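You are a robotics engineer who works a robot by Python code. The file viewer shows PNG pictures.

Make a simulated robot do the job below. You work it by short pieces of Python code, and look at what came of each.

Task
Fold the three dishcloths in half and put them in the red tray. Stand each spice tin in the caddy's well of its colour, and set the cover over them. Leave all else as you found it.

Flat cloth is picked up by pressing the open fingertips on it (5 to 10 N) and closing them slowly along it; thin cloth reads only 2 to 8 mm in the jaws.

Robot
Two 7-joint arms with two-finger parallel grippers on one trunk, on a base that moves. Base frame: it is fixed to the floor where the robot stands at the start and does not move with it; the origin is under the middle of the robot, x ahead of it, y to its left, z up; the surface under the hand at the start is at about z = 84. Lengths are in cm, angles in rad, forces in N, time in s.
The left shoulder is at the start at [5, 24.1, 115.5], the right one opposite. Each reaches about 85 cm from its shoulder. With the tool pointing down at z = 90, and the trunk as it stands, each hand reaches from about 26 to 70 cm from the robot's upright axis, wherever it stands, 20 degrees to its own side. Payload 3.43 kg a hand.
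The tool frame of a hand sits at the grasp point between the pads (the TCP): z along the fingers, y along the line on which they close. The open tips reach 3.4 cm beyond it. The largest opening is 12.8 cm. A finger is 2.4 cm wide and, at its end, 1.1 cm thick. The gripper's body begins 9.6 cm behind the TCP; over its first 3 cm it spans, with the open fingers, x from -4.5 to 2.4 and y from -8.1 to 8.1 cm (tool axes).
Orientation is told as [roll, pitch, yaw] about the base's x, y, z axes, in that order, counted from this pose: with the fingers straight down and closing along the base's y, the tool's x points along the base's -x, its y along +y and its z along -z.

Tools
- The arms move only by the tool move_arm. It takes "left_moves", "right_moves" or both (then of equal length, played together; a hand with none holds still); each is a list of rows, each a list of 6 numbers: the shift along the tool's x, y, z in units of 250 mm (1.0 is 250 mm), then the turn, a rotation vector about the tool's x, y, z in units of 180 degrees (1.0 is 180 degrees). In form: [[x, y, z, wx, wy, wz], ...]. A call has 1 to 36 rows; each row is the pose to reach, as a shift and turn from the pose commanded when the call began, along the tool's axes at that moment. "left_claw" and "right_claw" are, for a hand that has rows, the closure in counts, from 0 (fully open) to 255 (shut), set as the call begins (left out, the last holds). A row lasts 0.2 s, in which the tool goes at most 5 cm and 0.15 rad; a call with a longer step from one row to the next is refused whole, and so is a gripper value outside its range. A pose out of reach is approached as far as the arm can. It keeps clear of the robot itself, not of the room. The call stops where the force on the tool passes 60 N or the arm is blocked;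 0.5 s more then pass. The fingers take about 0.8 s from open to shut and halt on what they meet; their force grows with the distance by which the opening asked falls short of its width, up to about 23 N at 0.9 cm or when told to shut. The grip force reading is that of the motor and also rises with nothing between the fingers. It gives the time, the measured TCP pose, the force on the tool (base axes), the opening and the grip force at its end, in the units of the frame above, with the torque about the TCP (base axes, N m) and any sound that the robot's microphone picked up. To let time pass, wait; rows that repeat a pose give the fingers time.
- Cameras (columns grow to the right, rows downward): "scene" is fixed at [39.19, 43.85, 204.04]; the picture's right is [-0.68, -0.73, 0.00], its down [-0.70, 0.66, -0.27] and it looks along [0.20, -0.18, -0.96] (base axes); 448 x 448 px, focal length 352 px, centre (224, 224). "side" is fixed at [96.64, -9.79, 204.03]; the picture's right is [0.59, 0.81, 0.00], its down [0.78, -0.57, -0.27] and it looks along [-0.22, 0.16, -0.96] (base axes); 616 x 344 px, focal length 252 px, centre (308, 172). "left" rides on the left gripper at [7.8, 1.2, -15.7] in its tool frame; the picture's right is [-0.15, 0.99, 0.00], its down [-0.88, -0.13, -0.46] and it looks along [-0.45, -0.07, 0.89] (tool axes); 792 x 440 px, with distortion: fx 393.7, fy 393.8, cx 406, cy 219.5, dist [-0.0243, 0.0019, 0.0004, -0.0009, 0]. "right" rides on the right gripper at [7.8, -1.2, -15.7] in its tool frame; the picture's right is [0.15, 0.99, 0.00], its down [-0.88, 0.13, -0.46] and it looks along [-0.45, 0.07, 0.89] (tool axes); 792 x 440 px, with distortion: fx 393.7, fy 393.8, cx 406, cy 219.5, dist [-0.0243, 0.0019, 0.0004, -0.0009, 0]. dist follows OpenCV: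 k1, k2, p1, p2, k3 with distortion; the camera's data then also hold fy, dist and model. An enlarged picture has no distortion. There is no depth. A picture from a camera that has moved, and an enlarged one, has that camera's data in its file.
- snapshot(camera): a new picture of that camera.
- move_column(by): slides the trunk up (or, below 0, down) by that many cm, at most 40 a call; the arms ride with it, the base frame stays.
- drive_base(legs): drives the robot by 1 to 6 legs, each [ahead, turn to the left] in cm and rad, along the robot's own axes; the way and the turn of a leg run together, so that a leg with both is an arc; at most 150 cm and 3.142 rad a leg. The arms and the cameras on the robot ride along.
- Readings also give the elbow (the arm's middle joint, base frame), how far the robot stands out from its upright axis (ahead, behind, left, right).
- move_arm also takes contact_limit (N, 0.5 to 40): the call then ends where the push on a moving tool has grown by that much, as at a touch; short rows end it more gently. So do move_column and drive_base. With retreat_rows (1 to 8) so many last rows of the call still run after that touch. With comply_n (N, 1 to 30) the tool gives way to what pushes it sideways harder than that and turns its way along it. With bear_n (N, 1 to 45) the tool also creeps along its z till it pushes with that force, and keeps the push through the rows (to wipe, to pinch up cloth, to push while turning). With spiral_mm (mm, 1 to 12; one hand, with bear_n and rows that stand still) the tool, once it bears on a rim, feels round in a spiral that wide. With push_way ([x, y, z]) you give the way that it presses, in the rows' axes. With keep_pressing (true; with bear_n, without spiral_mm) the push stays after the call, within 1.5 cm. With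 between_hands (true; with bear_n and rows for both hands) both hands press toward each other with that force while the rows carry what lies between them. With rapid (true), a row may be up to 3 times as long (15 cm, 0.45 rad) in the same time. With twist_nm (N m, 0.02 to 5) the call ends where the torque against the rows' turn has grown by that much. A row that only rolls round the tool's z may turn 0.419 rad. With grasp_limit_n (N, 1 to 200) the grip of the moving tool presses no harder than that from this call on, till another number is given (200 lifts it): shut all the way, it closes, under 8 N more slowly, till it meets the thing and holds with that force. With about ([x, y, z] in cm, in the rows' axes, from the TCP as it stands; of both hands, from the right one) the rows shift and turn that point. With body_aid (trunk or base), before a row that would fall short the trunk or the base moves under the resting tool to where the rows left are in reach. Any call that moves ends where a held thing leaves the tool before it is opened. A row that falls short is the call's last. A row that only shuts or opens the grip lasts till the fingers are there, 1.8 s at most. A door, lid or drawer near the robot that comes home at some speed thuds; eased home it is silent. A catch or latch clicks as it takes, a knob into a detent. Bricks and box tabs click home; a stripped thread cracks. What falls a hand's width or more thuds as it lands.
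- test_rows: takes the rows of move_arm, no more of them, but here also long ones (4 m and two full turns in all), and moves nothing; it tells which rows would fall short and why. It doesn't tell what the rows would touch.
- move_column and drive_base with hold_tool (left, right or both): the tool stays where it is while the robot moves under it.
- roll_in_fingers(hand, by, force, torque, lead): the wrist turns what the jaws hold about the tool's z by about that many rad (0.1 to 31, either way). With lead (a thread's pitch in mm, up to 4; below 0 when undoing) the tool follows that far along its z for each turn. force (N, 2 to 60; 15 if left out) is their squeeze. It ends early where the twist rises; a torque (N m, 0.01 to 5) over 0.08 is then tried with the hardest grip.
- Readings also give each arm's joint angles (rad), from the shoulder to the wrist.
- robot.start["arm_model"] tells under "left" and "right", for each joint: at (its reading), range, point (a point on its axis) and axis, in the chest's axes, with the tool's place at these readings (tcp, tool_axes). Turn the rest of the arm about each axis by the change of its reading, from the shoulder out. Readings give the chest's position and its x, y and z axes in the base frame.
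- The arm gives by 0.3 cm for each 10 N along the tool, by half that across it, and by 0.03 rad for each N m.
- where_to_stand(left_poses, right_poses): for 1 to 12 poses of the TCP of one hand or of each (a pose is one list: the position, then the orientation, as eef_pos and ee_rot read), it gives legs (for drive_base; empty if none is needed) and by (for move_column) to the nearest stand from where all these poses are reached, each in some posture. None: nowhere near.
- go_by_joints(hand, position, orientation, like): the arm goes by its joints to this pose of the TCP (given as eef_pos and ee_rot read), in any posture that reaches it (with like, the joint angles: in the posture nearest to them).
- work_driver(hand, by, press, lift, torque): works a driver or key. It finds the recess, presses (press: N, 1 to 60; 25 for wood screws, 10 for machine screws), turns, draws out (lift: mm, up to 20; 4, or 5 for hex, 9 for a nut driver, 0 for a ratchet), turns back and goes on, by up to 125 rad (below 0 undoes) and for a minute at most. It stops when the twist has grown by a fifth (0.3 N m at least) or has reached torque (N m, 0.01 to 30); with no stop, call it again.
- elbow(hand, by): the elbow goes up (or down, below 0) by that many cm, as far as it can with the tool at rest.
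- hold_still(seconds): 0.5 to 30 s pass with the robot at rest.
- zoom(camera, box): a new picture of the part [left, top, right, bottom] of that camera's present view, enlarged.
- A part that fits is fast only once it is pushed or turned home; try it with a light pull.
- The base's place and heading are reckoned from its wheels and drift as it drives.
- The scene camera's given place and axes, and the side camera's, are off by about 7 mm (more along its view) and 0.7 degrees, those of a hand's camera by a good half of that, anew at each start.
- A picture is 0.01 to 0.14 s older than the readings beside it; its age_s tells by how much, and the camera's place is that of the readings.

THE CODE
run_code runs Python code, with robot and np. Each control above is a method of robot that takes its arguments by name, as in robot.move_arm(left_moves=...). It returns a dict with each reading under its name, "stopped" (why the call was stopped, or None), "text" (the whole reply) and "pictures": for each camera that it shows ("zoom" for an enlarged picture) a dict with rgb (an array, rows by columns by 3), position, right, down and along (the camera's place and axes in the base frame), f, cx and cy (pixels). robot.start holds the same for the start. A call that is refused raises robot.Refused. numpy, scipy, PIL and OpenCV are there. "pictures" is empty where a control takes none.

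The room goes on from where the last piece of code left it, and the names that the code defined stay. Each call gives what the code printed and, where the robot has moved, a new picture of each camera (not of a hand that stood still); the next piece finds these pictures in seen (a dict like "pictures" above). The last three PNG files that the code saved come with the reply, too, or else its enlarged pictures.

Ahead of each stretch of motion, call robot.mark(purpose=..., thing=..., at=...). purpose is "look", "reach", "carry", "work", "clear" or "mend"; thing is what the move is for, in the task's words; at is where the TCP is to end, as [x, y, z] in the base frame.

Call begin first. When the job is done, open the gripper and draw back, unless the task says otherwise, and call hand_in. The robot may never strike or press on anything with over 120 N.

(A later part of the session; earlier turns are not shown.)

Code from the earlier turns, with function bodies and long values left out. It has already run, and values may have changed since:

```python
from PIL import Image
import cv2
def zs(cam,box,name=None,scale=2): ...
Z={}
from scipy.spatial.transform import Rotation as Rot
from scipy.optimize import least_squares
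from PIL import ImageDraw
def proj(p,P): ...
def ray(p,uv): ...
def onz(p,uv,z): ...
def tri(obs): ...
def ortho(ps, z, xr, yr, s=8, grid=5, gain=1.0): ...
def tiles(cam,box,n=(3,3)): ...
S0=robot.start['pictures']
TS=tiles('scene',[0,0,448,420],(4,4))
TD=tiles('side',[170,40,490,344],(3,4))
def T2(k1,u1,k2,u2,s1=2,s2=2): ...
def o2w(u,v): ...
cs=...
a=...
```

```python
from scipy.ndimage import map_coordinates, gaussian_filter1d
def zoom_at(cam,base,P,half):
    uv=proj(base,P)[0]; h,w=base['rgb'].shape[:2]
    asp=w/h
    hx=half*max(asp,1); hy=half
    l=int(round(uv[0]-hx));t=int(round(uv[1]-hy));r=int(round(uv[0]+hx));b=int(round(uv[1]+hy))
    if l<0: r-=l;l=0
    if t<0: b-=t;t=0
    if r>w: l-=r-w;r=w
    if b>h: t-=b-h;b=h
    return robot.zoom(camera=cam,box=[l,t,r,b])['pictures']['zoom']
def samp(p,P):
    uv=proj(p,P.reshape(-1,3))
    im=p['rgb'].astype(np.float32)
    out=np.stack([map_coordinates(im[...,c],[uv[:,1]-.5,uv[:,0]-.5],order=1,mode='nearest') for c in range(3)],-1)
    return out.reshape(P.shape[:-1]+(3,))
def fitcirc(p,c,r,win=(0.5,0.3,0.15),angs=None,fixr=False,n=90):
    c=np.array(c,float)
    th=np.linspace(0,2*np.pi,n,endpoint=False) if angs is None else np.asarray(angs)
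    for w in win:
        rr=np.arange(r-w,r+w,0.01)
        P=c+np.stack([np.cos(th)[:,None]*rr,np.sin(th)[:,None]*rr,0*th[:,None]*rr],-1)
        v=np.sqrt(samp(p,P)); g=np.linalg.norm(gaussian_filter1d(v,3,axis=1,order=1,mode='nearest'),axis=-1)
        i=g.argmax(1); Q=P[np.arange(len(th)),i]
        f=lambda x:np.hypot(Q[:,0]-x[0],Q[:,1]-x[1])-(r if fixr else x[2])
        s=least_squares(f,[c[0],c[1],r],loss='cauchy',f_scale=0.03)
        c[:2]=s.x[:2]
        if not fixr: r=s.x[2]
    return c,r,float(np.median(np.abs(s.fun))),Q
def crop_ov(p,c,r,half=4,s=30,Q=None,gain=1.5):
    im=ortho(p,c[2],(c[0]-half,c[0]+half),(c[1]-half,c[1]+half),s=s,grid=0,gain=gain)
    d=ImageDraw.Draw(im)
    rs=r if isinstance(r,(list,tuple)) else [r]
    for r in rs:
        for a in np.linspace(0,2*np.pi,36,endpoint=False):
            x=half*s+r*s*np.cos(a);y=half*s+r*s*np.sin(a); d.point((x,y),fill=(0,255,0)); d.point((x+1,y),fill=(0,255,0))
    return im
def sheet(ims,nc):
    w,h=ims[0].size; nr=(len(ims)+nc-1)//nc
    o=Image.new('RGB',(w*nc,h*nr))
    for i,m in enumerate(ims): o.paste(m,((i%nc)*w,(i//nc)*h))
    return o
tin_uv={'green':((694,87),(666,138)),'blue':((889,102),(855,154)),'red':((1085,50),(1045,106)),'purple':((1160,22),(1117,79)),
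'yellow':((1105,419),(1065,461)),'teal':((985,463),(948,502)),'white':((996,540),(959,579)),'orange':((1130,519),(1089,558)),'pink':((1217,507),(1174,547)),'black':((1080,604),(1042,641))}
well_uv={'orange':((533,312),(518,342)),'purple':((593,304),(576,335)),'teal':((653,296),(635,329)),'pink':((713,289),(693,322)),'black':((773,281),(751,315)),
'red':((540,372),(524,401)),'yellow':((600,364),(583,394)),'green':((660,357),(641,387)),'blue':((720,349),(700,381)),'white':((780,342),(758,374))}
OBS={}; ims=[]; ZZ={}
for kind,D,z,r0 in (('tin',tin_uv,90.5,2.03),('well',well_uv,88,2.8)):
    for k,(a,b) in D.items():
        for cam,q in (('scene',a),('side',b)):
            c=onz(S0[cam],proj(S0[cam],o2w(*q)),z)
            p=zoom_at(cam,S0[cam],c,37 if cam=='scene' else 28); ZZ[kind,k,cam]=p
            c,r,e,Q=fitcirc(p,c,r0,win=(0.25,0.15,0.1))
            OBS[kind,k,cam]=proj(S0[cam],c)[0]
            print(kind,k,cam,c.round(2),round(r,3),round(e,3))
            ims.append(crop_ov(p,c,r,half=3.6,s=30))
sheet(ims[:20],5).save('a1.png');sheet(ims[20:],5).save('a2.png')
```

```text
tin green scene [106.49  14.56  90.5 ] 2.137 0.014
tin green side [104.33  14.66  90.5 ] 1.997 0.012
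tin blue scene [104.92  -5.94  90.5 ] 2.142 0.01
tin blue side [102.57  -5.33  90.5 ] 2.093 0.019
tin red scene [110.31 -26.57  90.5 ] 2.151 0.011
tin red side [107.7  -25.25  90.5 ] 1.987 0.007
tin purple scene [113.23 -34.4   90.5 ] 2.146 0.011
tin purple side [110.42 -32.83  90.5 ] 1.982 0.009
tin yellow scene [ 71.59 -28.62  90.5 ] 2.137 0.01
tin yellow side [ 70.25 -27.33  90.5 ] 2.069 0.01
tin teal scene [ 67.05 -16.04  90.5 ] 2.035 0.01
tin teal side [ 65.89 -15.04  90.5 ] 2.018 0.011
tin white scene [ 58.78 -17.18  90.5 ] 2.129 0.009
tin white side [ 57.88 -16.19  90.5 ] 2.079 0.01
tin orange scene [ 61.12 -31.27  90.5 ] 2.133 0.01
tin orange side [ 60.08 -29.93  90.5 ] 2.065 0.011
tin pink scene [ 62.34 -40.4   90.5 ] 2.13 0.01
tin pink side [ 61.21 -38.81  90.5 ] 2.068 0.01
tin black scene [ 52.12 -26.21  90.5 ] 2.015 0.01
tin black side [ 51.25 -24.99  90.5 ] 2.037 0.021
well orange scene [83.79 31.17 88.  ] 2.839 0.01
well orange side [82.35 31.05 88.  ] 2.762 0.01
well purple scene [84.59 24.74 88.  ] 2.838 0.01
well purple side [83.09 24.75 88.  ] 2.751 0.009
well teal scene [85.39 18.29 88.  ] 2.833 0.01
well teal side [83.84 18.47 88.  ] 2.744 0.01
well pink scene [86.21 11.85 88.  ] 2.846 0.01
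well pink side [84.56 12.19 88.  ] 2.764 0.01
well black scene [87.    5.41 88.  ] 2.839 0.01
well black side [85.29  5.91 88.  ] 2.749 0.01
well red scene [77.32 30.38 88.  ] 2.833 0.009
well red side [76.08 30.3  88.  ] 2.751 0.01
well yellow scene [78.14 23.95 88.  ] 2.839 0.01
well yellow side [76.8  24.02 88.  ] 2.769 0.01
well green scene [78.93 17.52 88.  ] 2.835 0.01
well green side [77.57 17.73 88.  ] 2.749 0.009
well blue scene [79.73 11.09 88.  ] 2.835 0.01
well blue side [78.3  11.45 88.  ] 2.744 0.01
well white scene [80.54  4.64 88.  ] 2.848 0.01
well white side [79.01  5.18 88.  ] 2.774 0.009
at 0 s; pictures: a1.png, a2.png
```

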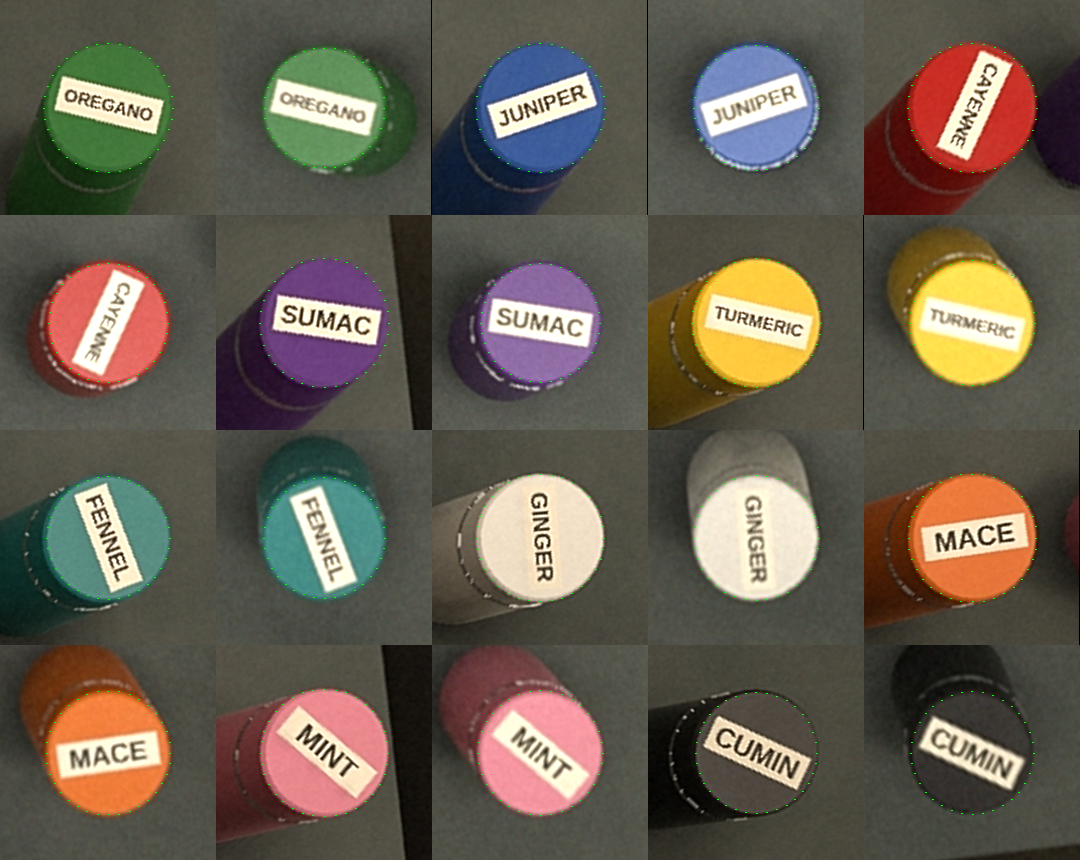

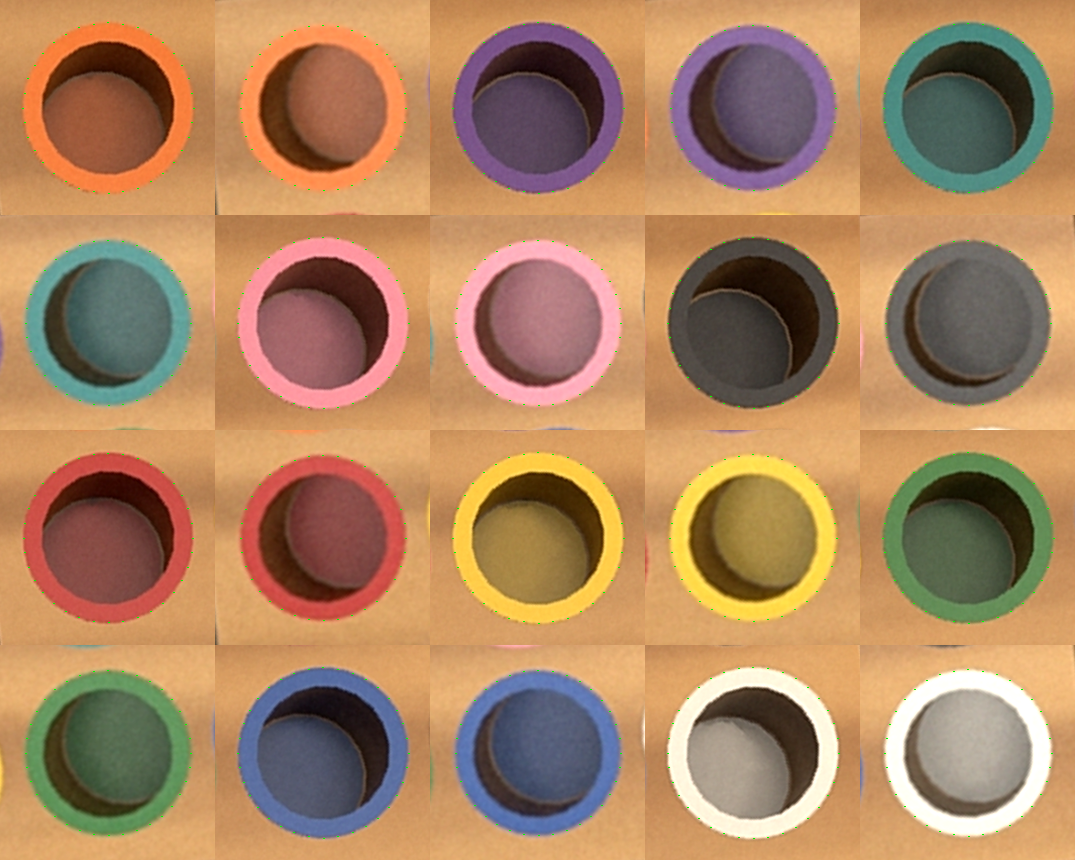

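```python
def fitcorner(p,c,dirv,half=1.8,s=40):
    # dirv: outward direction of the corner (xy)
    c=np.array(c,float)
    for it in range(2):
        im=np.array(ortho(p,c[2],(c[0]-half,c[0]+half),(c[1]-half,c[1]+half),s=s,grid=0)).astype(np.float32)
        im=cv2.GaussianBlur(im,(0,0),1.5); n=im.shape[0]
        dv=np.array(dirv)/np.linalg.norm(dirv)
        pin=(n/2+dv[0]*s*1.2,n/2+dv[1]*s*1.2); pout=(n/2-dv[0]*s*0.8,n/2-dv[1]*s*0.8)
        ci=im[int(pin[0])-6:int(pin[0])+6,int(pin[1])-6:int(pin[1])+6].mean((0,1)); co=im[int(pout[0])-6:int(pout[0])+6,int(pout[1])-6:int(pout[1])+6].mean((0,1))
        t=((im-co)@(ci-co))/((ci-co)@(ci-co))
        m=(t>0.5).astype(np.uint8); nl,lab=cv2.connectedComponents(m); m=(lab==lab[int(pin[0]),int(pin[1])]).astype(np.uint8)
        cn=max(cv2.findContours(m,cv2.RETR_EXTERNAL,cv2.CHAIN_APPROX_NONE)[0],key=len)[:,0].astype(float)+.5
        W=np.stack([c[0]+half-cn[:,1]/s,c[1]+half-cn[:,0]/s],-1)
        ok=(cn.min(1)>3)&(cn.max(1)<n-3); W=W[ok]
        tip=W[(W@dv).argmax()]; d=np.linalg.norm(W-tip,axis=1); sd=np.cross(dv,W-tip)
        L=[]
        for sg in (1,-1):
            Q=W[(d>0.35)&(d<1.5)&(sd*sg>0)]
            mu=Q.mean(0); v=np.linalg.svd(Q-mu)[2][1]; L.append((v,v@mu))
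        c[:2]=np.linalg.solve(np.array([l[0] for l in L]),np.array([l[1] for l in L]))
    return c
import warnings; warnings.filterwarnings('ignore')
dv={'nl':(-1,1),'nr':(-1,-1),'fl':(1,1),'fr':(1,-1)}
cs['t_nl']=((135,779),(139,780)); cs['t_nr']=((1254,641),(1236,652))
ims=[]
for k,(a,b) in cs.items():
    for cam,q in (('scene',a),('side',b)):
        c=o2w(*q); p=zoom_at(cam,S0[cam],c,37 if cam=='scene' else 28)
        try:
            c=fitcorner(p,c,dv[k[2:]]); OBS['cor',k,cam]=proj(S0[cam],c)[0]
        except Exception as e: print(k,cam,e)
        ims.append(crop_ov(p,c,0.1,half=2,s=30))
for k,cam,uv in [('w_nl','right',(744,199)),('b_nr','right',(784,198)),('w_nr','right',(483,196)),('t_nr','right',(86,154)),('w_nl','left',(404,210)),('b_nr','left',(444,197)),('b_nl','left',(730,142)),('y_nr','left',(757,129))]:
    c=onz(S0[cam],uv,84); p=S0[cam]
    try:
        c=fitcorner(p,c,dv[k[2:]],half=1.6 if k!='b_nr' or cam!='right' else 1.3); OBS['cor',k,cam]=proj(S0[cam],c)[0]; print(k,cam,OBS['cor',k,cam].round(1),uv)
    except Exception as e: print(k,cam,e)
    ims.append(crop_ov(p,c,0.1,half=2,s=30))
c,r,e,Q=fitcirc(S0['right'],onz(S0['right'],(309,251),90.5),2.05,win=(0.25,0.15,0.1)); print(c,r,e); ims.append(crop_ov(S0['right'],c,r,half=3,s=20)); OBS['tin','black','right']=proj(S0['right'],c)[0]
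sheet(ims,10).save('a1.png')
```

```text
w_nl right [745.2 198.7] (744, 199)
b_nr right [nan nan] (784, 198)
Traceback (most recent call last):
  File "code8", line 39, in <module>
    ims.append(crop_ov(p,c,0.1,half=2,s=30))
               ~~~~~~~^^^^^^^^^^^^^^^^^^^^^
  File "code7", line 32, in crop_ov
    im=ortho(p,c[2],(c[0]-half,c[0]+half),(c[1]-half,c[1]+half),s=s,grid=0,gain=gain)
  File "code4", line 33, in ortho
    H=int((xr[1]-xr[0])*s);W=int((yr[1]-yr[0])*s)
ValueError: cannot convert float NaN to integer
at 0 s; pictures: 106_zoom.png, 107_zoom.png, 108_zoom.png
```

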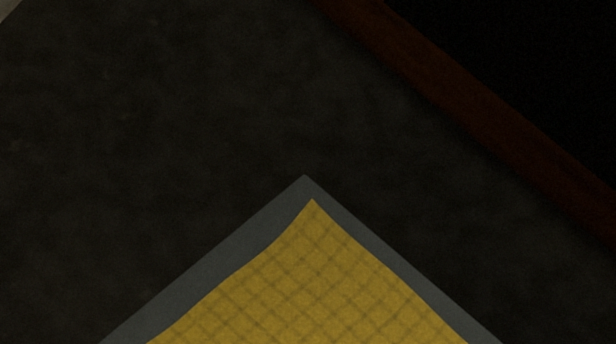

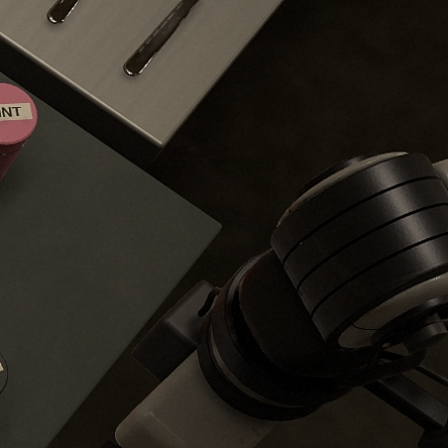

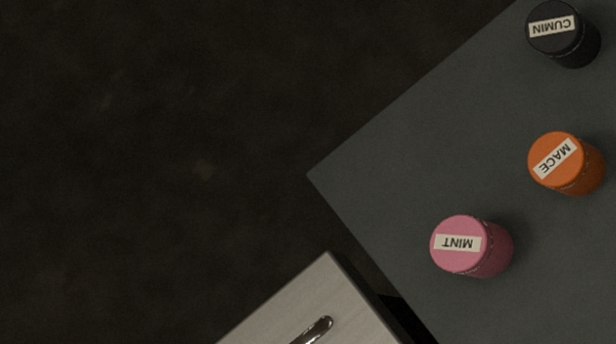

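```python
OBS.pop(('cor','b_nr','right'))
for k,cam,uv in [('w_nr','right',(483,196)),('t_nr','right',(86,154)),('w_nl','left',(404,210)),('b_nr','left',(444,197)),('b_nl','left',(730,142)),('y_nr','left',(757,129))]:
    c=onz(S0[cam],uv,84); p=S0[cam]
    c=fitcorner(p,c,dv[k[2:]],half=1.6)
    if np.isfinite(c).all():
        OBS['cor',k,cam]=proj(S0[cam],c)[0]; print(k,cam,OBS['cor',k,cam].round(1),uv); ims.append(crop_ov(p,c,0.1,half=2,s=30))
c,r,e,Q=fitcirc(S0['right'],onz(S0['right'],(309,251),90.5),2.05,win=(0.25,0.15,0.1)); print(c,r,e); ims.append(crop_ov(S0['right'],c,r,half=3,s=20)); OBS['tin','black','right']=proj(S0['right'],c)[0]
sheet(ims,10).save('a1.png')
def adj(p,x):
    q=dict(p); R=Rot.from_rotvec(x[3:6]).as_matrix()
    q['position']=p['position']+x[:3]
    for k in ('right','down','along'): q[k]=R@p[k]
    return q
cams=['scene','side','left','right']
pts=sorted({k[:2] for k in OBS})
def zof(k,zz): return {'tin':zz[1],'well':zz[2]}.get(k[0], zz[0]+(0 if k[1][0]=='t' else zz[3]))
def unpack(x): return {c:adj(S0[c],x[6*i:6*i+6]) for i,c in enumerate(cams)},x[24:28],{k:np.r_[x[28+2*i:30+2*i],zof(k,x[24:28])] for i,k in enumerate(pts)}
def res(x):
    C,zz,P=unpack(x); r=[]
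    for k,uv in OBS.items():
        sg={'tin':0.15,'well':0.05,'cor':0.2}[k[0]] if k[2] in('scene','side') else 1.0
        r+=list((proj(C[k[2]],P[k[:2]])[0]-uv)/sg)
    for i,c in enumerate(cams):
        s=1 if i<2 else 0.55; t=x[6*i:6*i+3]; al=S0[c]['along']
        r+=list((t-0.6*(t@al)*al)/(0.45*s))+list(x[6*i+3:6*i+6]/(np.radians(0.45)*s))
    r+=[(zz[0]-84)/0.5,(zz[3]-0.25)/0.15]
    return np.array(r)
x0=np.r_[np.zeros(24),84,90.5,88,0.2,np.concatenate([onz(S0['scene'],OBS[k+('scene',)],zof(k,[84,90.5,88,.2]))[:2] for k in pts])]
s=least_squares(res,x0,loss='soft_l1'); C,zz,PW=unpack(s.x); CX={c:s.x[6*i:6*i+6] for i,c in enumerate(cams)}
for c in cams: print(c,CX[c][:3].round(2),np.degrees(CX[c][3:]).round(2))
print(zz,s.cost)
for k in pts: print(k,PW[k].round(2),[ (c,(proj(C[c],PW[k])[0]-OBS[k+(c,)]).round(2).tolist()) for c in cams if k+(c,) in OBS])
```

```text
w_nr right [483.7 195.8] (483, 196)
t_nr right [ 83.9 154.3] (86, 154)
w_nl left [403.5 210.4] (404, 210)
b_nr left [442.6 197.7] (444, 197)
b_nl left [730.1 143.2] (730, 142)
y_nr left [758.2 130. ] (757, 129)
[ 50.59309304 -25.60380673  90.5       ] 1.9988978313767016 0.018839859492065347
scene [ 0.6  -0.13 -0.86] [ 0.14  0.74 -0.37]
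side [ 0.13 -0.23  1.5 ] [-0.12 -0.05  0.  ]
left [ 0.32 -0.07 -0.45] [-0.12 -0.05  0.09]
right [-0.57  0.01  0.6 ] [-0.03  0.08  0.23]
[83.91185537 89.9719107  87.67916367  0.29475607] 9.03340660918161
('cor', 'b_fl') [65.7  46.9  84.21] [('scene', [0.07, 0.01]), ('side', [0.11, 0.02])]
('cor', 'b_fr') [67.48 20.86 84.21] [('scene', [-0.02, -0.03]), ('side', [-0.03, -0.05])]
('cor', 'b_nl') [39.39 45.45 84.21] [('scene', [-0.01, 0.01]), ('side', [-0.0, 0.07]), ('left', [0.08, -0.18])]
('cor', 'b_nr') [41.12 19.41 84.21] [('scene', [0.02, -0.03]), ('side', [-0.01, -0.08]), ('left', [0.15, 0.2])]
('cor', 't_nl') [32.74 74.91 83.91] [('scene', [-0.01, 0.0]), ('side', [-0.02, 0.0])]
('cor', 't_nr') [ 47.11 -48.38  83.91] [('scene', [0.01, 0.02]), ('side', [-0.01, -0.04]), ('right', [-0.15, 0.38])]
('cor', 'w_fl') [68.11 18.82 84.21] [('scene', [-0.03, -0.01]), ('side', [-0.05, -0.03])]
('cor', 'w_fr') [71.65 -7.04 84.21] [('scene', [-0.0, 0.0]), ('side', [-0.0, 0.0])]
('cor', 'w_nl') [41.91 15.56 84.21] [('scene', [0.01, 0.02]), ('side', [-0.02, 0.01]), ('left', [0.01, 0.25]), ('right', [0.12, 0.01])]
('cor', 'w_nr') [ 45.51 -10.32  84.21] [('scene', [-0.0, 0.02]), ('side', [0.06, 0.1]), ('right', [-0.01, -0.5])]
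('cor', 'y_fl') [61.61 76.37 84.21] [('scene', [-0.02, -0.01]), ('side', [-0.04, -0.01])]
('cor', 'y_fr') [64.71 50.47 84.21] [('scene', [-0.0, -0.02]), ('side', [0.0, -0.04])]
('cor', 'y_nl') [35.37 73.56 84.21] [('scene', [0.0, -0.0]), ('side', [0.01, -0.0])]
('cor', 'y_nr') [38.49 47.67 84.21] [('scene', [0.01, 0.04]), ('side', [0.08, 0.05]), ('left', [-0.27, -0.13])]
('tin', 'black') [ 50.72 -25.74  89.97] [('scene', [0.03, 0.03]), ('side', [0.03, 0.07]), ('right', [0.15, -0.09])]
('tin', 'blue') [102.97  -5.68  89.97] [('scene', [0.12, 0.03]), ('side', [0.15, 0.04])]
('tin', 'green') [104.7   14.6   89.97] [('scene', [-0.0, 0.01]), ('side', [-0.01, 0.01])]
('tin', 'orange') [ 59.64 -30.76  89.97] [('scene', [-0.01, -0.04]), ('side', [-0.0, -0.05])]
('tin', 'pink') [ 60.79 -39.8   89.97] [('scene', [-0.01, -0.03]), ('side', [-0.0, -0.04])]
('tin', 'purple') [110.92 -33.72  89.97] [('scene', [0.01, 0.02]), ('side', [0.01, 0.02])]
('tin', 'red') [108.14 -26.01  89.97] [('scene', [-0.01, -0.0]), ('side', [-0.01, -0.01])]
('tin', 'teal') [ 65.59 -15.62  89.97] [('scene', [-0.01, 0.03]), ('side', [-0.02, 0.04])]
('tin', 'white') [ 57.42 -16.78  89.97] [('scene', [-0.01, -0.03]), ('side', [-0.01, -0.04])]
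('tin', 'yellow') [ 70.01 -28.11  89.97] [('scene', [0.01, -0.02]), ('side', [0.02, -0.02])]
('well', 'black') [85.36  5.67 87.68] [('scene', [-0.0, 0.01]), ('side', [-0.0, 0.01])]
('well', 'blue') [78.25 11.3  87.68] [('scene', [-0.01, -0.02]), ('side', [-0.0, -0.03])]
('well', 'green') [77.5  17.67 87.68] [('scene', [-0.01, -0.02]), ('side', [-0.01, -0.04])]
('well', 'orange') [82.38 31.16 87.68] [('scene', [0.0, 0.01]), ('side', [-0.0, 0.02])]
('well', 'pink') [84.63 12.04 87.68] [('scene', [0.0, 0.02]), ('side', [0.0, 0.03])]
('well', 'purple') [83.12 24.79 87.68] [('scene', [0.01, -0.0]), ('side', [0.01, -0.0])]
('well', 'red') [76.01 30.41 87.68] [('scene', [-0.0, -0.01]), ('side', [-0.0, -0.01])]
('well', 'teal') [83.88 18.41 87.68] [('scene', [-0.01, -0.02]), ('side', [-0.01, -0.03])]
('well', 'white') [78.99  4.92 87.68] [('scene', [-0.0, 0.02]), ('side', [-0.01, 0.02])]
('well', 'yellow') [76.76 24.04 87.68] [('scene', [0.01, 0.02]), ('side', [0.01, 0.02])]
at 0 s; pictures: a1.png
```

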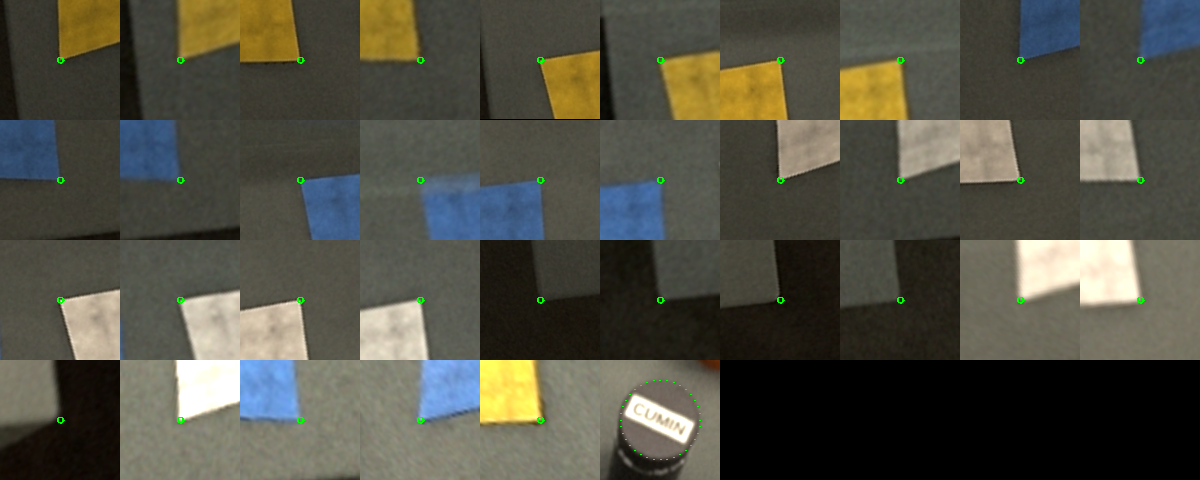

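```python
TH=0.1162
RT=Rot.from_euler('z',TH).as_matrix()   # table -> start base
def toT(p):
    q=dict(p); q['position']=RT.T@p['position']
    for k in ('right','down','along'): q[k]=RT.T@p[k]
    return q
def fx(cam,p): return toT(adj(p,CX[cam]))   # fixed camera picture, in table frame
PT={k:RT.T@v for k,v in PW.items()}
for k,v in PT.items(): print(k,v.round(2))
def zT(cam,P,half): 
    base=fx(cam,S0[cam]); return fx(cam,zoom_at(cam,base,np.array(P,float),half))
p=robot.zoom(camera='side',box=[175,60,285,160])['pictures']['zoom']; Z['hip']=p
Image.fromarray((255*(p['rgb']/255)**0.55).astype(np.uint8)).resize((p['rgb'].shape[1]*2,p['rgb'].shape[0]*2),Image.LANCZOS).save('a1.png')
a=ortho([fx('scene',q) for q in TS],87,(68,100),(-54,-12),s=18,gain=1.4,grid=2)
b=ortho([fx('side',q) for q in TD],87,(68,100),(-54,-12),s=18,gain=1.4,grid=2)
sheet([a,b],2).save('a2.png')
a=ortho(zT('scene',(80,51,90),75),91,(68,92),(28,74),s=24,gain=2.2,grid=2)
b=ortho(zT('side',(80,51,90),48),91,(68,92),(28,74),s=24,gain=2.0,grid=2)
sheet([a,b],1).save('a3.png')
```

```text
('cor', 'b_fl') [70.69 38.96 84.21]
('cor', 'b_fr') [69.45 12.9  84.21]
('cor', 'b_nl') [44.4  40.58 84.21]
('cor', 'b_nr') [43.09 14.51 84.21]
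('cor', 't_nl') [41.2  70.61 83.91]
('cor', 't_nr') [ 41.19 -53.52  83.91]
('cor', 'w_fl') [69.83 10.8  84.21]
('cor', 'w_fr') [ 70.36 -15.3   84.21]
('cor', 'w_nl') [43.43 10.6  84.21]
('cor', 'w_nr') [ 44.   -15.53  84.21]
('cor', 'y_fl') [70.05 68.72 84.21]
('cor', 'y_fr') [70.13 42.63 84.21]
('cor', 'y_nl') [43.66 68.96 84.21]
('cor', 'y_nr') [43.76 42.89 84.21]
('tin', 'black') [ 47.39 -31.45  89.97]
('tin', 'blue') [101.62 -17.58  89.97]
('tin', 'green') [105.69   2.36  89.97]
('tin', 'orange') [ 55.68 -37.47  89.97]
('tin', 'pink') [ 55.76 -46.58  89.97]
('tin', 'purple') [106.26 -46.36  89.97]
('tin', 'red') [104.39 -38.37  89.97]
('tin', 'teal') [ 63.34 -23.12  89.97]
('tin', 'white') [ 55.08 -23.32  89.97]
('tin', 'yellow') [ 66.28 -36.04  89.97]
('well', 'black') [85.44 -4.27 87.68]
('well', 'blue') [79.03  2.15 87.68]
('well', 'green') [79.03  8.56 87.68]
('well', 'orange') [85.44 21.4  87.68]
('well', 'pink') [85.45  2.14 87.68]
('well', 'purple') [85.44 14.98 87.68]
('well', 'red') [79.02 21.4  87.68]
('well', 'teal') [85.44  8.56 87.68]
('well', 'white') [79.03 -4.27 87.68]
('well', 'yellow') [79.03 14.98 87.68]
at 0 s; pictures: a1.png, a2.png, a3.png
```

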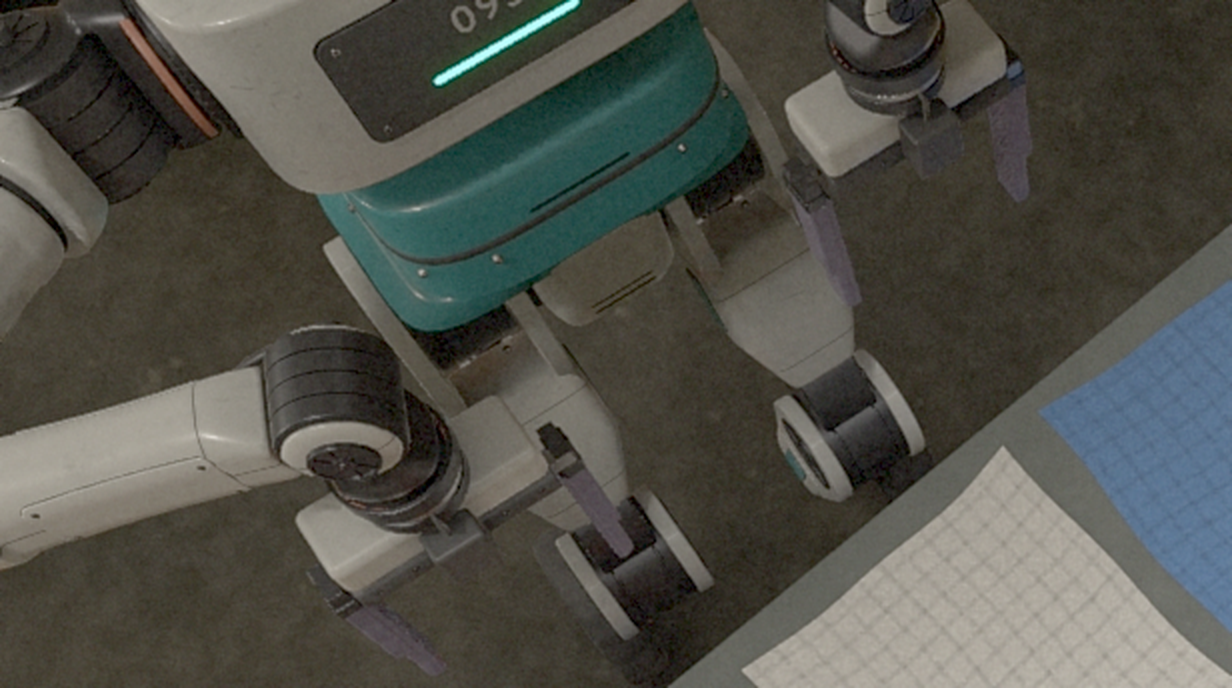

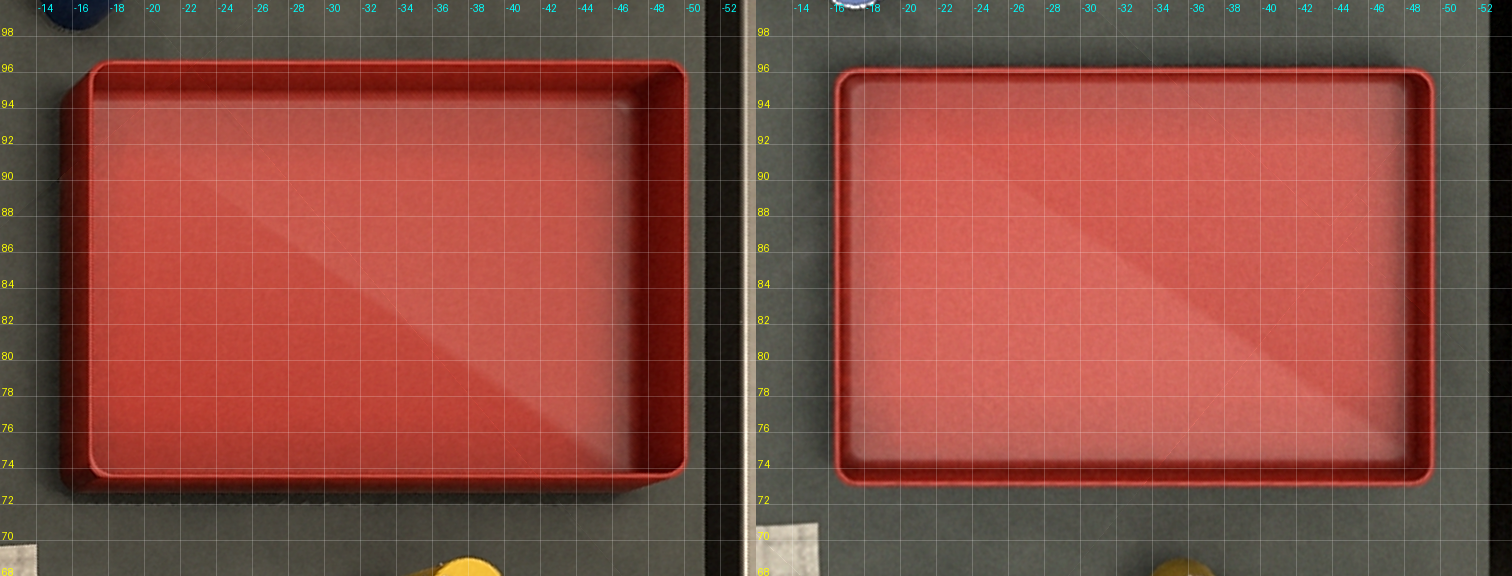

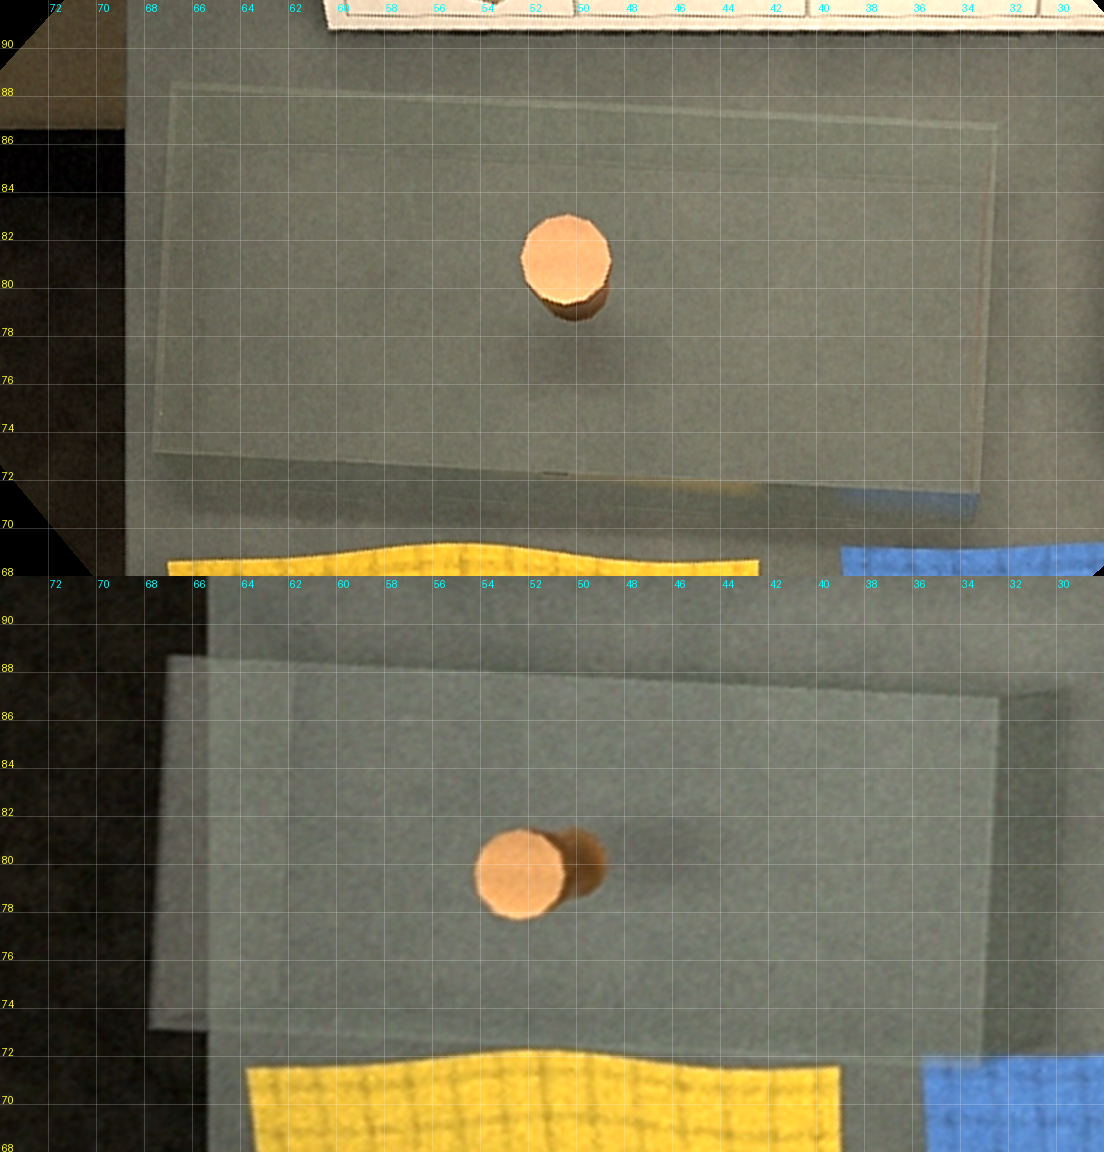

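```python
ph=adj(Z['hip'],CX['side'])
def sym(a,b):
    f=lambda x:np.r_[proj(ph,[x[0],-x[1],x[2]])[0]-np.array(a)/2,proj(ph,[x[0],x[1],x[2]])[0]-np.array(b)/2]
    s=least_squares(f,[10,10,90]); return s.x.round(1),s.fun.round(1)
for n,a,b in [('screws',(497,258),(682,147)),('screw2',(422,272),(725,92)),('plate top',(338,238),(708,30)),('motor',(510,342),(700,222)),('thigh',(577,372),(722,300)),('knee in',(712,585),(848,492)),('knee out',(632,635),(922,450)),('pelvis',(595,310),(655,277))]:
    print(n,sym(a,b))
for z in (84,88,92): print(z,onz(ph,np.array([(430,330),(590,250),(735,160),(625,305)])/2,z).round(1).tolist())
AM=robot.start['arm_model']
def fk(h,q):
    m=AM[h]; R=np.eye(3); t=np.zeros(3); ax=[];pt=[]
    for i in range(7):
        a=np.array(m['axis'][i]);a=a/np.linalg.norm(a);p=np.array(m['point'][i])
        ax.append(R@a);pt.append(R@p+t)
        Ri=Rot.from_rotvec(a*(q[i]-m['at'][i])).as_matrix()
        t=R@(p-Ri@p)+t; R=R@Ri
    return R@np.array(m['tcp'])+t,R@np.array(m['tool_axes']).T,np.array(ax),np.array(pt)
def ik(h,p,R,q0=None,it=60,marg=0.03):
    q=np.array(AM[h]['at'] if q0 is None else q0,float); rg=np.array(AM[h]['range'])
    for _ in range(it):
        P,Rc,ax,pt=fk(h,q)
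        e=np.r_[(p-P)/30,Rot.from_matrix(R@Rc.T).as_rotvec()]
        if np.linalg.norm(e)<3e-4: break
        J=np.vstack([np.cross(ax,P-pt).T/30,ax.T]); w=np.ones(7)
        for k in range(2):
            Jw=J*w; dq=w*(Jw.T@np.linalg.solve(Jw@Jw.T+1e-3*np.eye(6),e))
            bad=((q+dq<rg[:,0]+marg)&(dq<0))|((q+dq>rg[:,1]-marg)&(dq>0))
            if not bad.any(): break
            w[bad]=0.05
        dq*=min(1,0.3/np.abs(dq).max()); q=np.clip(q+dq,rg[:,0]+marg,rg[:,1]-marg)
    return q,np.linalg.norm(e[:3])*30,np.linalg.norm(e[3:])
R0=np.diag([-1.,1,-1])
def Rz(a): return Rot.from_euler('z',a).as_matrix()
def Ry(a): return Rot.from_euler('y',a).as_matrix()
def Rx(a): return Rot.from_euler('x',a).as_matrix()
d2r=np.pi/180
def tochest(st,p,R):
    Q=Rz(st[2]).T; return Q@(np.array(p,float)-[st[0],st[1],st[3] if len(st)>3 else 115.45]),Q@R
for h in ('left','right'):
    for yaw in (-90,-45,0,45,90):
        q,e,er=ik(h,np.array([50,11 if h=='left' else -11,-28.]),Rz(yaw*d2r)@R0); print(h,yaw,q.round(2),round(e,2),round(er,2),fk(h,q)[3][3].round(0))
```

```text
screws (array([14.4,  7.7, 96.6]), array([ 0.,  0., -0., -0.]))
screw2 (array([12.9, 12.5, 97.4]), array([ 0.1,  0.2, -0.1, -0.2]))
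plate top (array([-0.5, 16.5, 87.9]), array([ 1.1,  1.9, -1.1, -1.9]))
motor (array([-3.8, 10.4, 61.7]), array([-0.4, -0.7,  0.5,  0.7]))
thigh (array([ 6.5,  7.2, 66.5]), array([ 2. ,  3.2, -2. , -3.2]))
knee in (array([21.1,  8. , 48.5]), array([-0.5, -0.8,  0.5,  0.8]))
knee out (array([19.2, 17.1, 44.3]), array([ 0.4,  0.6, -0.4, -0.6]))
pelvis (array([ 5.4,  2.9, 72.1]), array([ 0.4,  0.7, -0.4, -0.7]))
84 [[7.3, -14.9, 84.0], [8.6, -1.1, 84.0], [8.4, 12.6, 84.0], [14.4, -1.4, 84.0]]
88 [[10.3, -14.7, 88.0], [11.5, -1.4, 88.0], [11.3, 11.8, 88.0], [17.1, -1.7, 88.0]]
92 [[13.2, -14.6, 92.0], [14.4, -1.7, 92.0], [14.3, 11.1, 92.0], [19.8, -2.0, 92.0]]
left -90 [ 2.07  0.56 -2.3   1.79 -1.53  1.05 -2.97] 9.54 0.65 [29. 39. 12.]
left -45 [ 1.54  0.46 -1.66  1.51 -1.59  1.46 -2.87] 0.0 0.0 [34. 36. -1.]
left 0 [ 1.56  0.46 -1.69  1.51 -1.58  1.45 -2.08] 0.0 0.0 [34. 36. -1.]
left 45 [ 1.58  0.45 -1.72  1.51 -1.55  1.42 -1.3 ] 0.0 0.0 [34. 36. -0.]
left 90 [ 1.61  0.45 -1.76  1.51 -1.53  1.4  -0.51] 0.0 0.0 [34. 36.  1.]
right -90 [ 1.61  0.45 -1.77  1.51 -1.52  1.39 -0.51] 0.0 0.0 [ 34. -36.   1.]
right -45 [ 1.59  0.45 -1.74  1.51 -1.54  1.41 -1.3 ] 0.0 0.0 [ 34. -36.   0.]
right 0 [ 1.57  0.45 -1.71  1.51 -1.56  1.43 -2.08] 0.0 0.0 [ 34. -36.  -0.]
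right 45 [ 1.55  0.46 -1.68  1.51 -1.58  1.45 -2.87] 0.01 0.0 [ 34. -36.  -1.]
right 90 [ 1.96  0.53 -2.19  1.78 -1.55  1.09 -2.97] 5.1 0.58 [ 31. -38.   9.]
at 0 s; pictures: none, as the robot has not moved
```

```python
def Rcloth(h,lat,fwd):
    # closing axis along u; lat: lean of fingers toward +v (deg); fwd: lean of fingers toward +u
    return Ry(-fwd*d2r)@Rx(lat*d2r)@Rz((90 if h=='left' else -90)*d2r)@R0
print(Rcloth('left',-15,20).round(2))
def wristd(h,st,tip,R):
    p,Rc=tochest(st,np.array(tip)-3.4*R[:,2],R)
    w=p-23.6*Rc[:,2]; return np.linalg.norm(w-[5,24.12 if h=='left' else -24.12,0])
for v0 in (-8,-4,0,4,8):
  for zc in (115.45,):
    out=[]
    for name,tl,tr,Rl,Rr in [
      ('yel',(57,66.5,84),(57,45,84),Rcloth('left',0,0),Rcloth('right',20,0)),
      ('yel2',(57,66.5,84),(57,45,84),Rcloth('left',10,0),Rcloth('right',25,0)),
      ('tray0',(93,-22,95),(93,-43.5,95),Rcloth('left',-15,35),Rcloth('right',5,35)),
      ('tray0b',(93,-22,95),(93,-43.5,95),Rcloth('left',-15,50),Rcloth('right',5,50)),
      ('tray1',(80,-22,86),(80,-43.5,86),Rcloth('left',-15,25),Rcloth('right',5,25))]:
        b=min((max(wristd('left',(21,v0,hd*d2r,zc),tl,Rl),wristd('right',(21,v0,hd*d2r,zc),tr,Rr)),hd) for hd in range(-40,70,2))
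        out.append((name,round(b[0],1),b[1]))
    print(v0,zc,out)
```

```text
[[-0.09 -0.94  0.33]
 [-0.97  0.   -0.26]
 [ 0.24 -0.34 -0.91]]
-8 115.45 [('yel', np.float64(66.7), 28), ('yel2', np.float64(64.0), 30), ('tray0', np.float64(57.3), -8), ('tray0b', np.float64(52.5), -10), ('tray1', np.float64(49.4), -10)]
-4 115.45 [('yel', np.float64(63.1), 26), ('yel2', np.float64(60.5), 28), ('tray0', np.float64(58.7), -10), ('tray0b', np.float64(54.4), -12), ('tray1', np.float64(51.1), -12)]
0 115.45 [('yel', np.float64(60.1), 26), ('yel2', np.float64(57.5), 26), ('tray0', np.float64(60.6), -12), ('tray0b', np.float64(56.6), -12), ('tray1', np.float64(53.3), -14)]
4 115.45 [('yel', np.float64(56.5), 24), ('yel2', np.float64(54.3), 26), ('tray0', np.float64(62.9), -12), ('tray0b', np.float64(58.5), -14), ('tray1', np.float64(55.8), -16)]
8 115.45 [('yel', np.float64(53.5), 22), ('yel2', np.float64(51.1), 24), ('tray0', np.float64(64.8), -14), ('tray0b', np.float64(60.8), -16), ('tray1', np.float64(58.1), -16)]
at 0 s; pictures: none, as the robot has not moved
```

```python
from scipy.spatial.transform import Slerp
ST={'r':robot.start}           # last readings
REG={'x':np.array([0.,0.,-TH,0.])}   # told base frame -> table frame: du,dv,angle,dz
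def O2T(p,R=None):
    x=REG['x']; Q=Rz(x[2]); pp=Q@np.array(p,float)+[x[0],x[1],x[3]]
    return pp if R is None else (pp,Q@R)
def T2O(p,R=None):
    x=REG['x']; Q=Rz(x[2]).T; pp=Q@(np.array(p,float)-[x[0],x[1],x[3]])
    return pp if R is None else (pp,Q@R)
def rotO(e): return Rot.from_euler('xyz',e).as_matrix()@R0
def curO(h,r=None):
    r=r or ST['r']; return np.array(r[h+'_eef_pos'],float),rotO(r[h+'_ee_rot'])
def cur(h): return O2T(*curO(h))
def tip(h): p,R=cur(h); return p+3.4*R[:,2]
def atip(t,R,d=3.4): return (np.array(t,float)-d*R[:,2],R)
def dense(wps,blend):
    R_0=wps[0][1]
    X=np.array([np.r_[p,Rot.from_matrix(R@R_0.T).as_rotvec()] for p,R in wps]); n=len(X)-1
    out=[]
    for s in np.linspace(0,n,n*100+1):
        i=int(round(s)); 
        bl=blend[i-1] if (0<i<n) else (0,0)
        if 0<i<n and -bl[0]<s-i<bl[1] and bl[0]>0:
            a=X[i]+bl[0]*(X[i-1]-X[i]); c=X[i]+bl[1]*(X[i+1]-X[i]); t=0.5+0.5*((s-i)/bl[0] if s<i else (s-i)/bl[1])
            out.append((1-t)**2*a+2*t*(1-t)*X[i]+t*t*c)
        else:
            j=min(int(s),n-1); out.append(X[j]+(s-j)*(X[j+1]-X[j]))
    return np.array(out),R_0
def plan(W,v=3.6,w=0.125,rad=5,hold=0,ease=True,vend=None,start=None):
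    # W: {hand:[(pos,R),...]} in table frame; returns rows and poses
    full={h:[(start[h] if start else cur(h))]+list(ws) for h,ws in W.items()}
    n=len(next(iter(full.values())))-1
    L=[max(max(np.linalg.norm(f[i+1][0]-f[i][0]) for f in full.values()),1e-3) for i in range(n)]
    rads=rad if isinstance(rad,(list,tuple)) else [rad]*n
    blend=[(min(0.49,rads[i]/L[i]),min(0.49,rads[i]/L[i+1])) for i in range(n-1)]
    D={h:dense(f,blend) for h,f in full.items()}
    vs=np.repeat(v if isinstance(v,(list,tuple)) else [v]*n,100).astype(float)
    vs=1/gaussian_filter1d(1/vs,8,mode='nearest')
    c=np.max([np.maximum(np.linalg.norm(np.diff(X[:,:3],axis=0),axis=1)/vs,np.linalg.norm(np.diff(X[:,3:],axis=0),axis=1)/w) for X,_ in D.values()],axis=0)
    cum=np.r_[0,np.cumsum(c+1e-9)]; tot=cum[-1]
    N=max(1,int(np.ceil(tot+(1.5 if ease else 0)-1e-6)))
    sp=np.ones(N)
    if ease and N>=4: sp[0]=0.5; sp[1]=0.9; sp[-1]=0.35; sp[-2]=0.75
    ss=np.interp(np.cumsum(sp)/sp.sum()*tot,cum,np.arange(len(cum)))
    rows={};poses={}
    for h,(X,R_0) in D.items():
        Y=np.stack([np.interp(ss,np.arange(len(X)),X[:,k]) for k in range(6)],-1)
        Y=np.vstack([Y]+[Y[-1:]]*hold); p0=full[h][0][0]
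        poses[h]=[(y[:3],Rot.from_rotvec(y[3:]).as_matrix()@R_0) for y in Y]
        rows[h+'_moves']=np.c_[(Y[:,:3]-p0)@R_0/25,Y[:,3:]@R_0/np.pi].round(6).tolist()
    return rows,poses
def claw(wd): return int(round(255*(1-wd/12.82)))
def show(r=None,hs=('left','right')):
    r=r or ST['r']; print('t',r['t'],'stopped:',r['stopped'])
    for h in hs:
        p,R=cur(h); print(' ',h,'tcp',p.round(2),'tip',tip(h).round(2),'z',R[:,2].round(2),'F',r[h+'_force'],'w',r[h+'_width'],'g',r[h+'_grip_force'],'q',np.round(r[h+'_joint angles'],2))
    extra=[l for l in r['text'].split('\n') if not any(l.startswith(k) for k in ('t:','left_','right_','trunk travel','robot x','stands out','chest','at '))]
    if extra: print('  ',extra)
def mark(purpose,thing,at): robot.mark(purpose=purpose,thing=thing,at=[round(float(a),1) for a in T2O(at)])
LOG=[]
def do(r):
    ST['r']=r; LOG.append(r); return r
def go(W,purpose=None,thing=None,v=3.6,w=0.125,rad=5,hold=0,ease=True,**kw):
    rows,poses=plan(W,v,w,rad,hold,ease)
    if purpose: mark(purpose,thing,list(W.values())[-1][-1][0])
    r=do(robot.move_arm(**rows,**kw)); show(r,list(W)); return r
def test(W,**kw):
    rows,poses=plan(W,**kw); r=robot.test_rows(**rows); print(len(next(iter(rows.values()))),'rows:',r['text']); return r
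# cloth outlines
imC=ortho([fx('scene',q) for q in TS],84.2,(40,74),(-18,72),s=15,grid=0,gain=1.4); imC.save('a1.png')
A=np.array(imC).astype(float); CL={}
for name,vc in (('yellow',55.8),('blue',26.8),('white',-2.4)):
    ci=A[int((74-57)*15)-20:int((74-57)*15)+20,int((72-vc)*15)-20:int((72-vc)*15)+20].mean((0,1)); co=A[int((74-57)*15),int((72-41.3)*15)]
    Ab=cv2.GaussianBlur(A,(0,0),1); m=(np.linalg.norm(Ab-ci,axis=-1)<np.linalg.norm(Ab-co,axis=-1)).astype(np.uint8)
    nl,lab=cv2.connectedComponents(m); m=lab==lab[int((74-57)*15),int((72-vc)*15)]
    row=np.where(m[int((74-57)*15)])[0]; vl=72-row[0]/15; vr=72-(row[-1]+1)/15
    print(name,'edges',round(vl,2),round(vr,2),[(round(v,1),round(74-np.where(m[:,int((72-v)*15)])[0][0]/15,2),round(74-(np.where(m[:,int((72-v)*15)])[0][-1]+1)/15,2)) for v in (vl-2.3,vc,vr+2.3)])
    CL[name]=(vl,vr)
# emulate the future stands in the chest frame
def emul(st,W):
    out={}
    for h,ws in W.items(): out[h]=[O2T(*tochest(st,p,R)) for p,R in ws]
    return out
st=(22,3.4,24*d2r)
test(emul(st,{'left':[atip((56.9,66.4,90),Rcloth('left',0,0)),atip((56.9,66.4,84),Rcloth('left',0,0)),atip((56.9,62,104),Rcloth('left',-5,15))],'right':[atip((56.9,45,90),Rcloth('right',15,0)),atip((56.9,45,84),Rcloth('right',15,0)),atip((56.9,40.6,104),Rcloth('right',12,15))]}))
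st=(22,3.4,-14*d2r)
test(emul(st,{'left':[atip((93,-22,95),Rcloth('left',-10,50)),atip((80,-22,86),Rcloth('left',-10,27))],'right':[atip((93,-43.5,95),Rcloth('right',5,50)),atip((80,-43.5,86),Rcloth('right',5,27))]}))
```

```text
yellow edges 68.53 42.13 [(np.float64(66.2), np.float64(70.2), np.float64(44.2)), (55.8, np.float64(70.87), np.float64(44.4)), (np.float64(44.4), np.float64(70.07), np.float64(43.93))]
blue edges 39.53 13.0 [(np.float64(37.2), np.float64(70.67), np.float64(44.87)), (26.8, np.float64(70.93), np.float64(44.4)), (np.float64(15.3), np.float64(69.47), np.float64(43.27))]
white edges 10.4 -16.07 [(np.float64(8.1), np.float64(69.93), np.float64(43.93)), (-2.4, np.float64(70.87), np.float64(44.4)), (np.float64(-13.8), np.float64(70.33), np.float64(44.13))]
Traceback (most recent call last):
  File "code13", line 86, in <module>
    test(emul(st,{'left':[atip((56.9,66.4,90),Rcloth('left',0,0)),atip((56.9,66.4,84),Rcloth('left',0,0)),atip((56.9,62,104),Rcloth('left',-5,15))],'right':[atip((56.9,45,90),Rcloth('right',15,0)),atip((56.9,45,84),Rcloth('right',15,0)),atip((56.9,40.6,104),Rcloth('right',12,15))]}))
    ~~~~^^^^^^^^^^^^^^^^^^^^^^^^^^^^^^^^^^^^^^^^^^^^^^^^^^^^^^^^^^^^^^^^^^^^^^^^^^^^^^^^^^^^^^^^^^^^^^^^^^^^^^^^^^^^^^^^^^^^^^^^^^^^^^^^^^^^^^^^^^^^^^^^^^^^^^^^^^^^^^^^^^^^^^^^^^^^^^^^^^^^^^^^^^^^^^^^^^^^^^^^^^^^^^^^^^^^^^^^^^^^^^^^^^^^^^^^^^^^^^^^^^^^^^^^^^^^^^^^^^^^^^^^^^^^^^^^^^^^
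  File "code13", line 69, in test
    rows,poses=plan(W,**kw); r=robot.test_rows(**rows); print(len(next(iter(rows.values()))),'rows:',r['text']); return r
                               ~~~~~~~~~~~~~~~^^^^^^^^
Refused: the rows must be a list of 1 to 36 entries
at 0 s; pictures: a1.png
```

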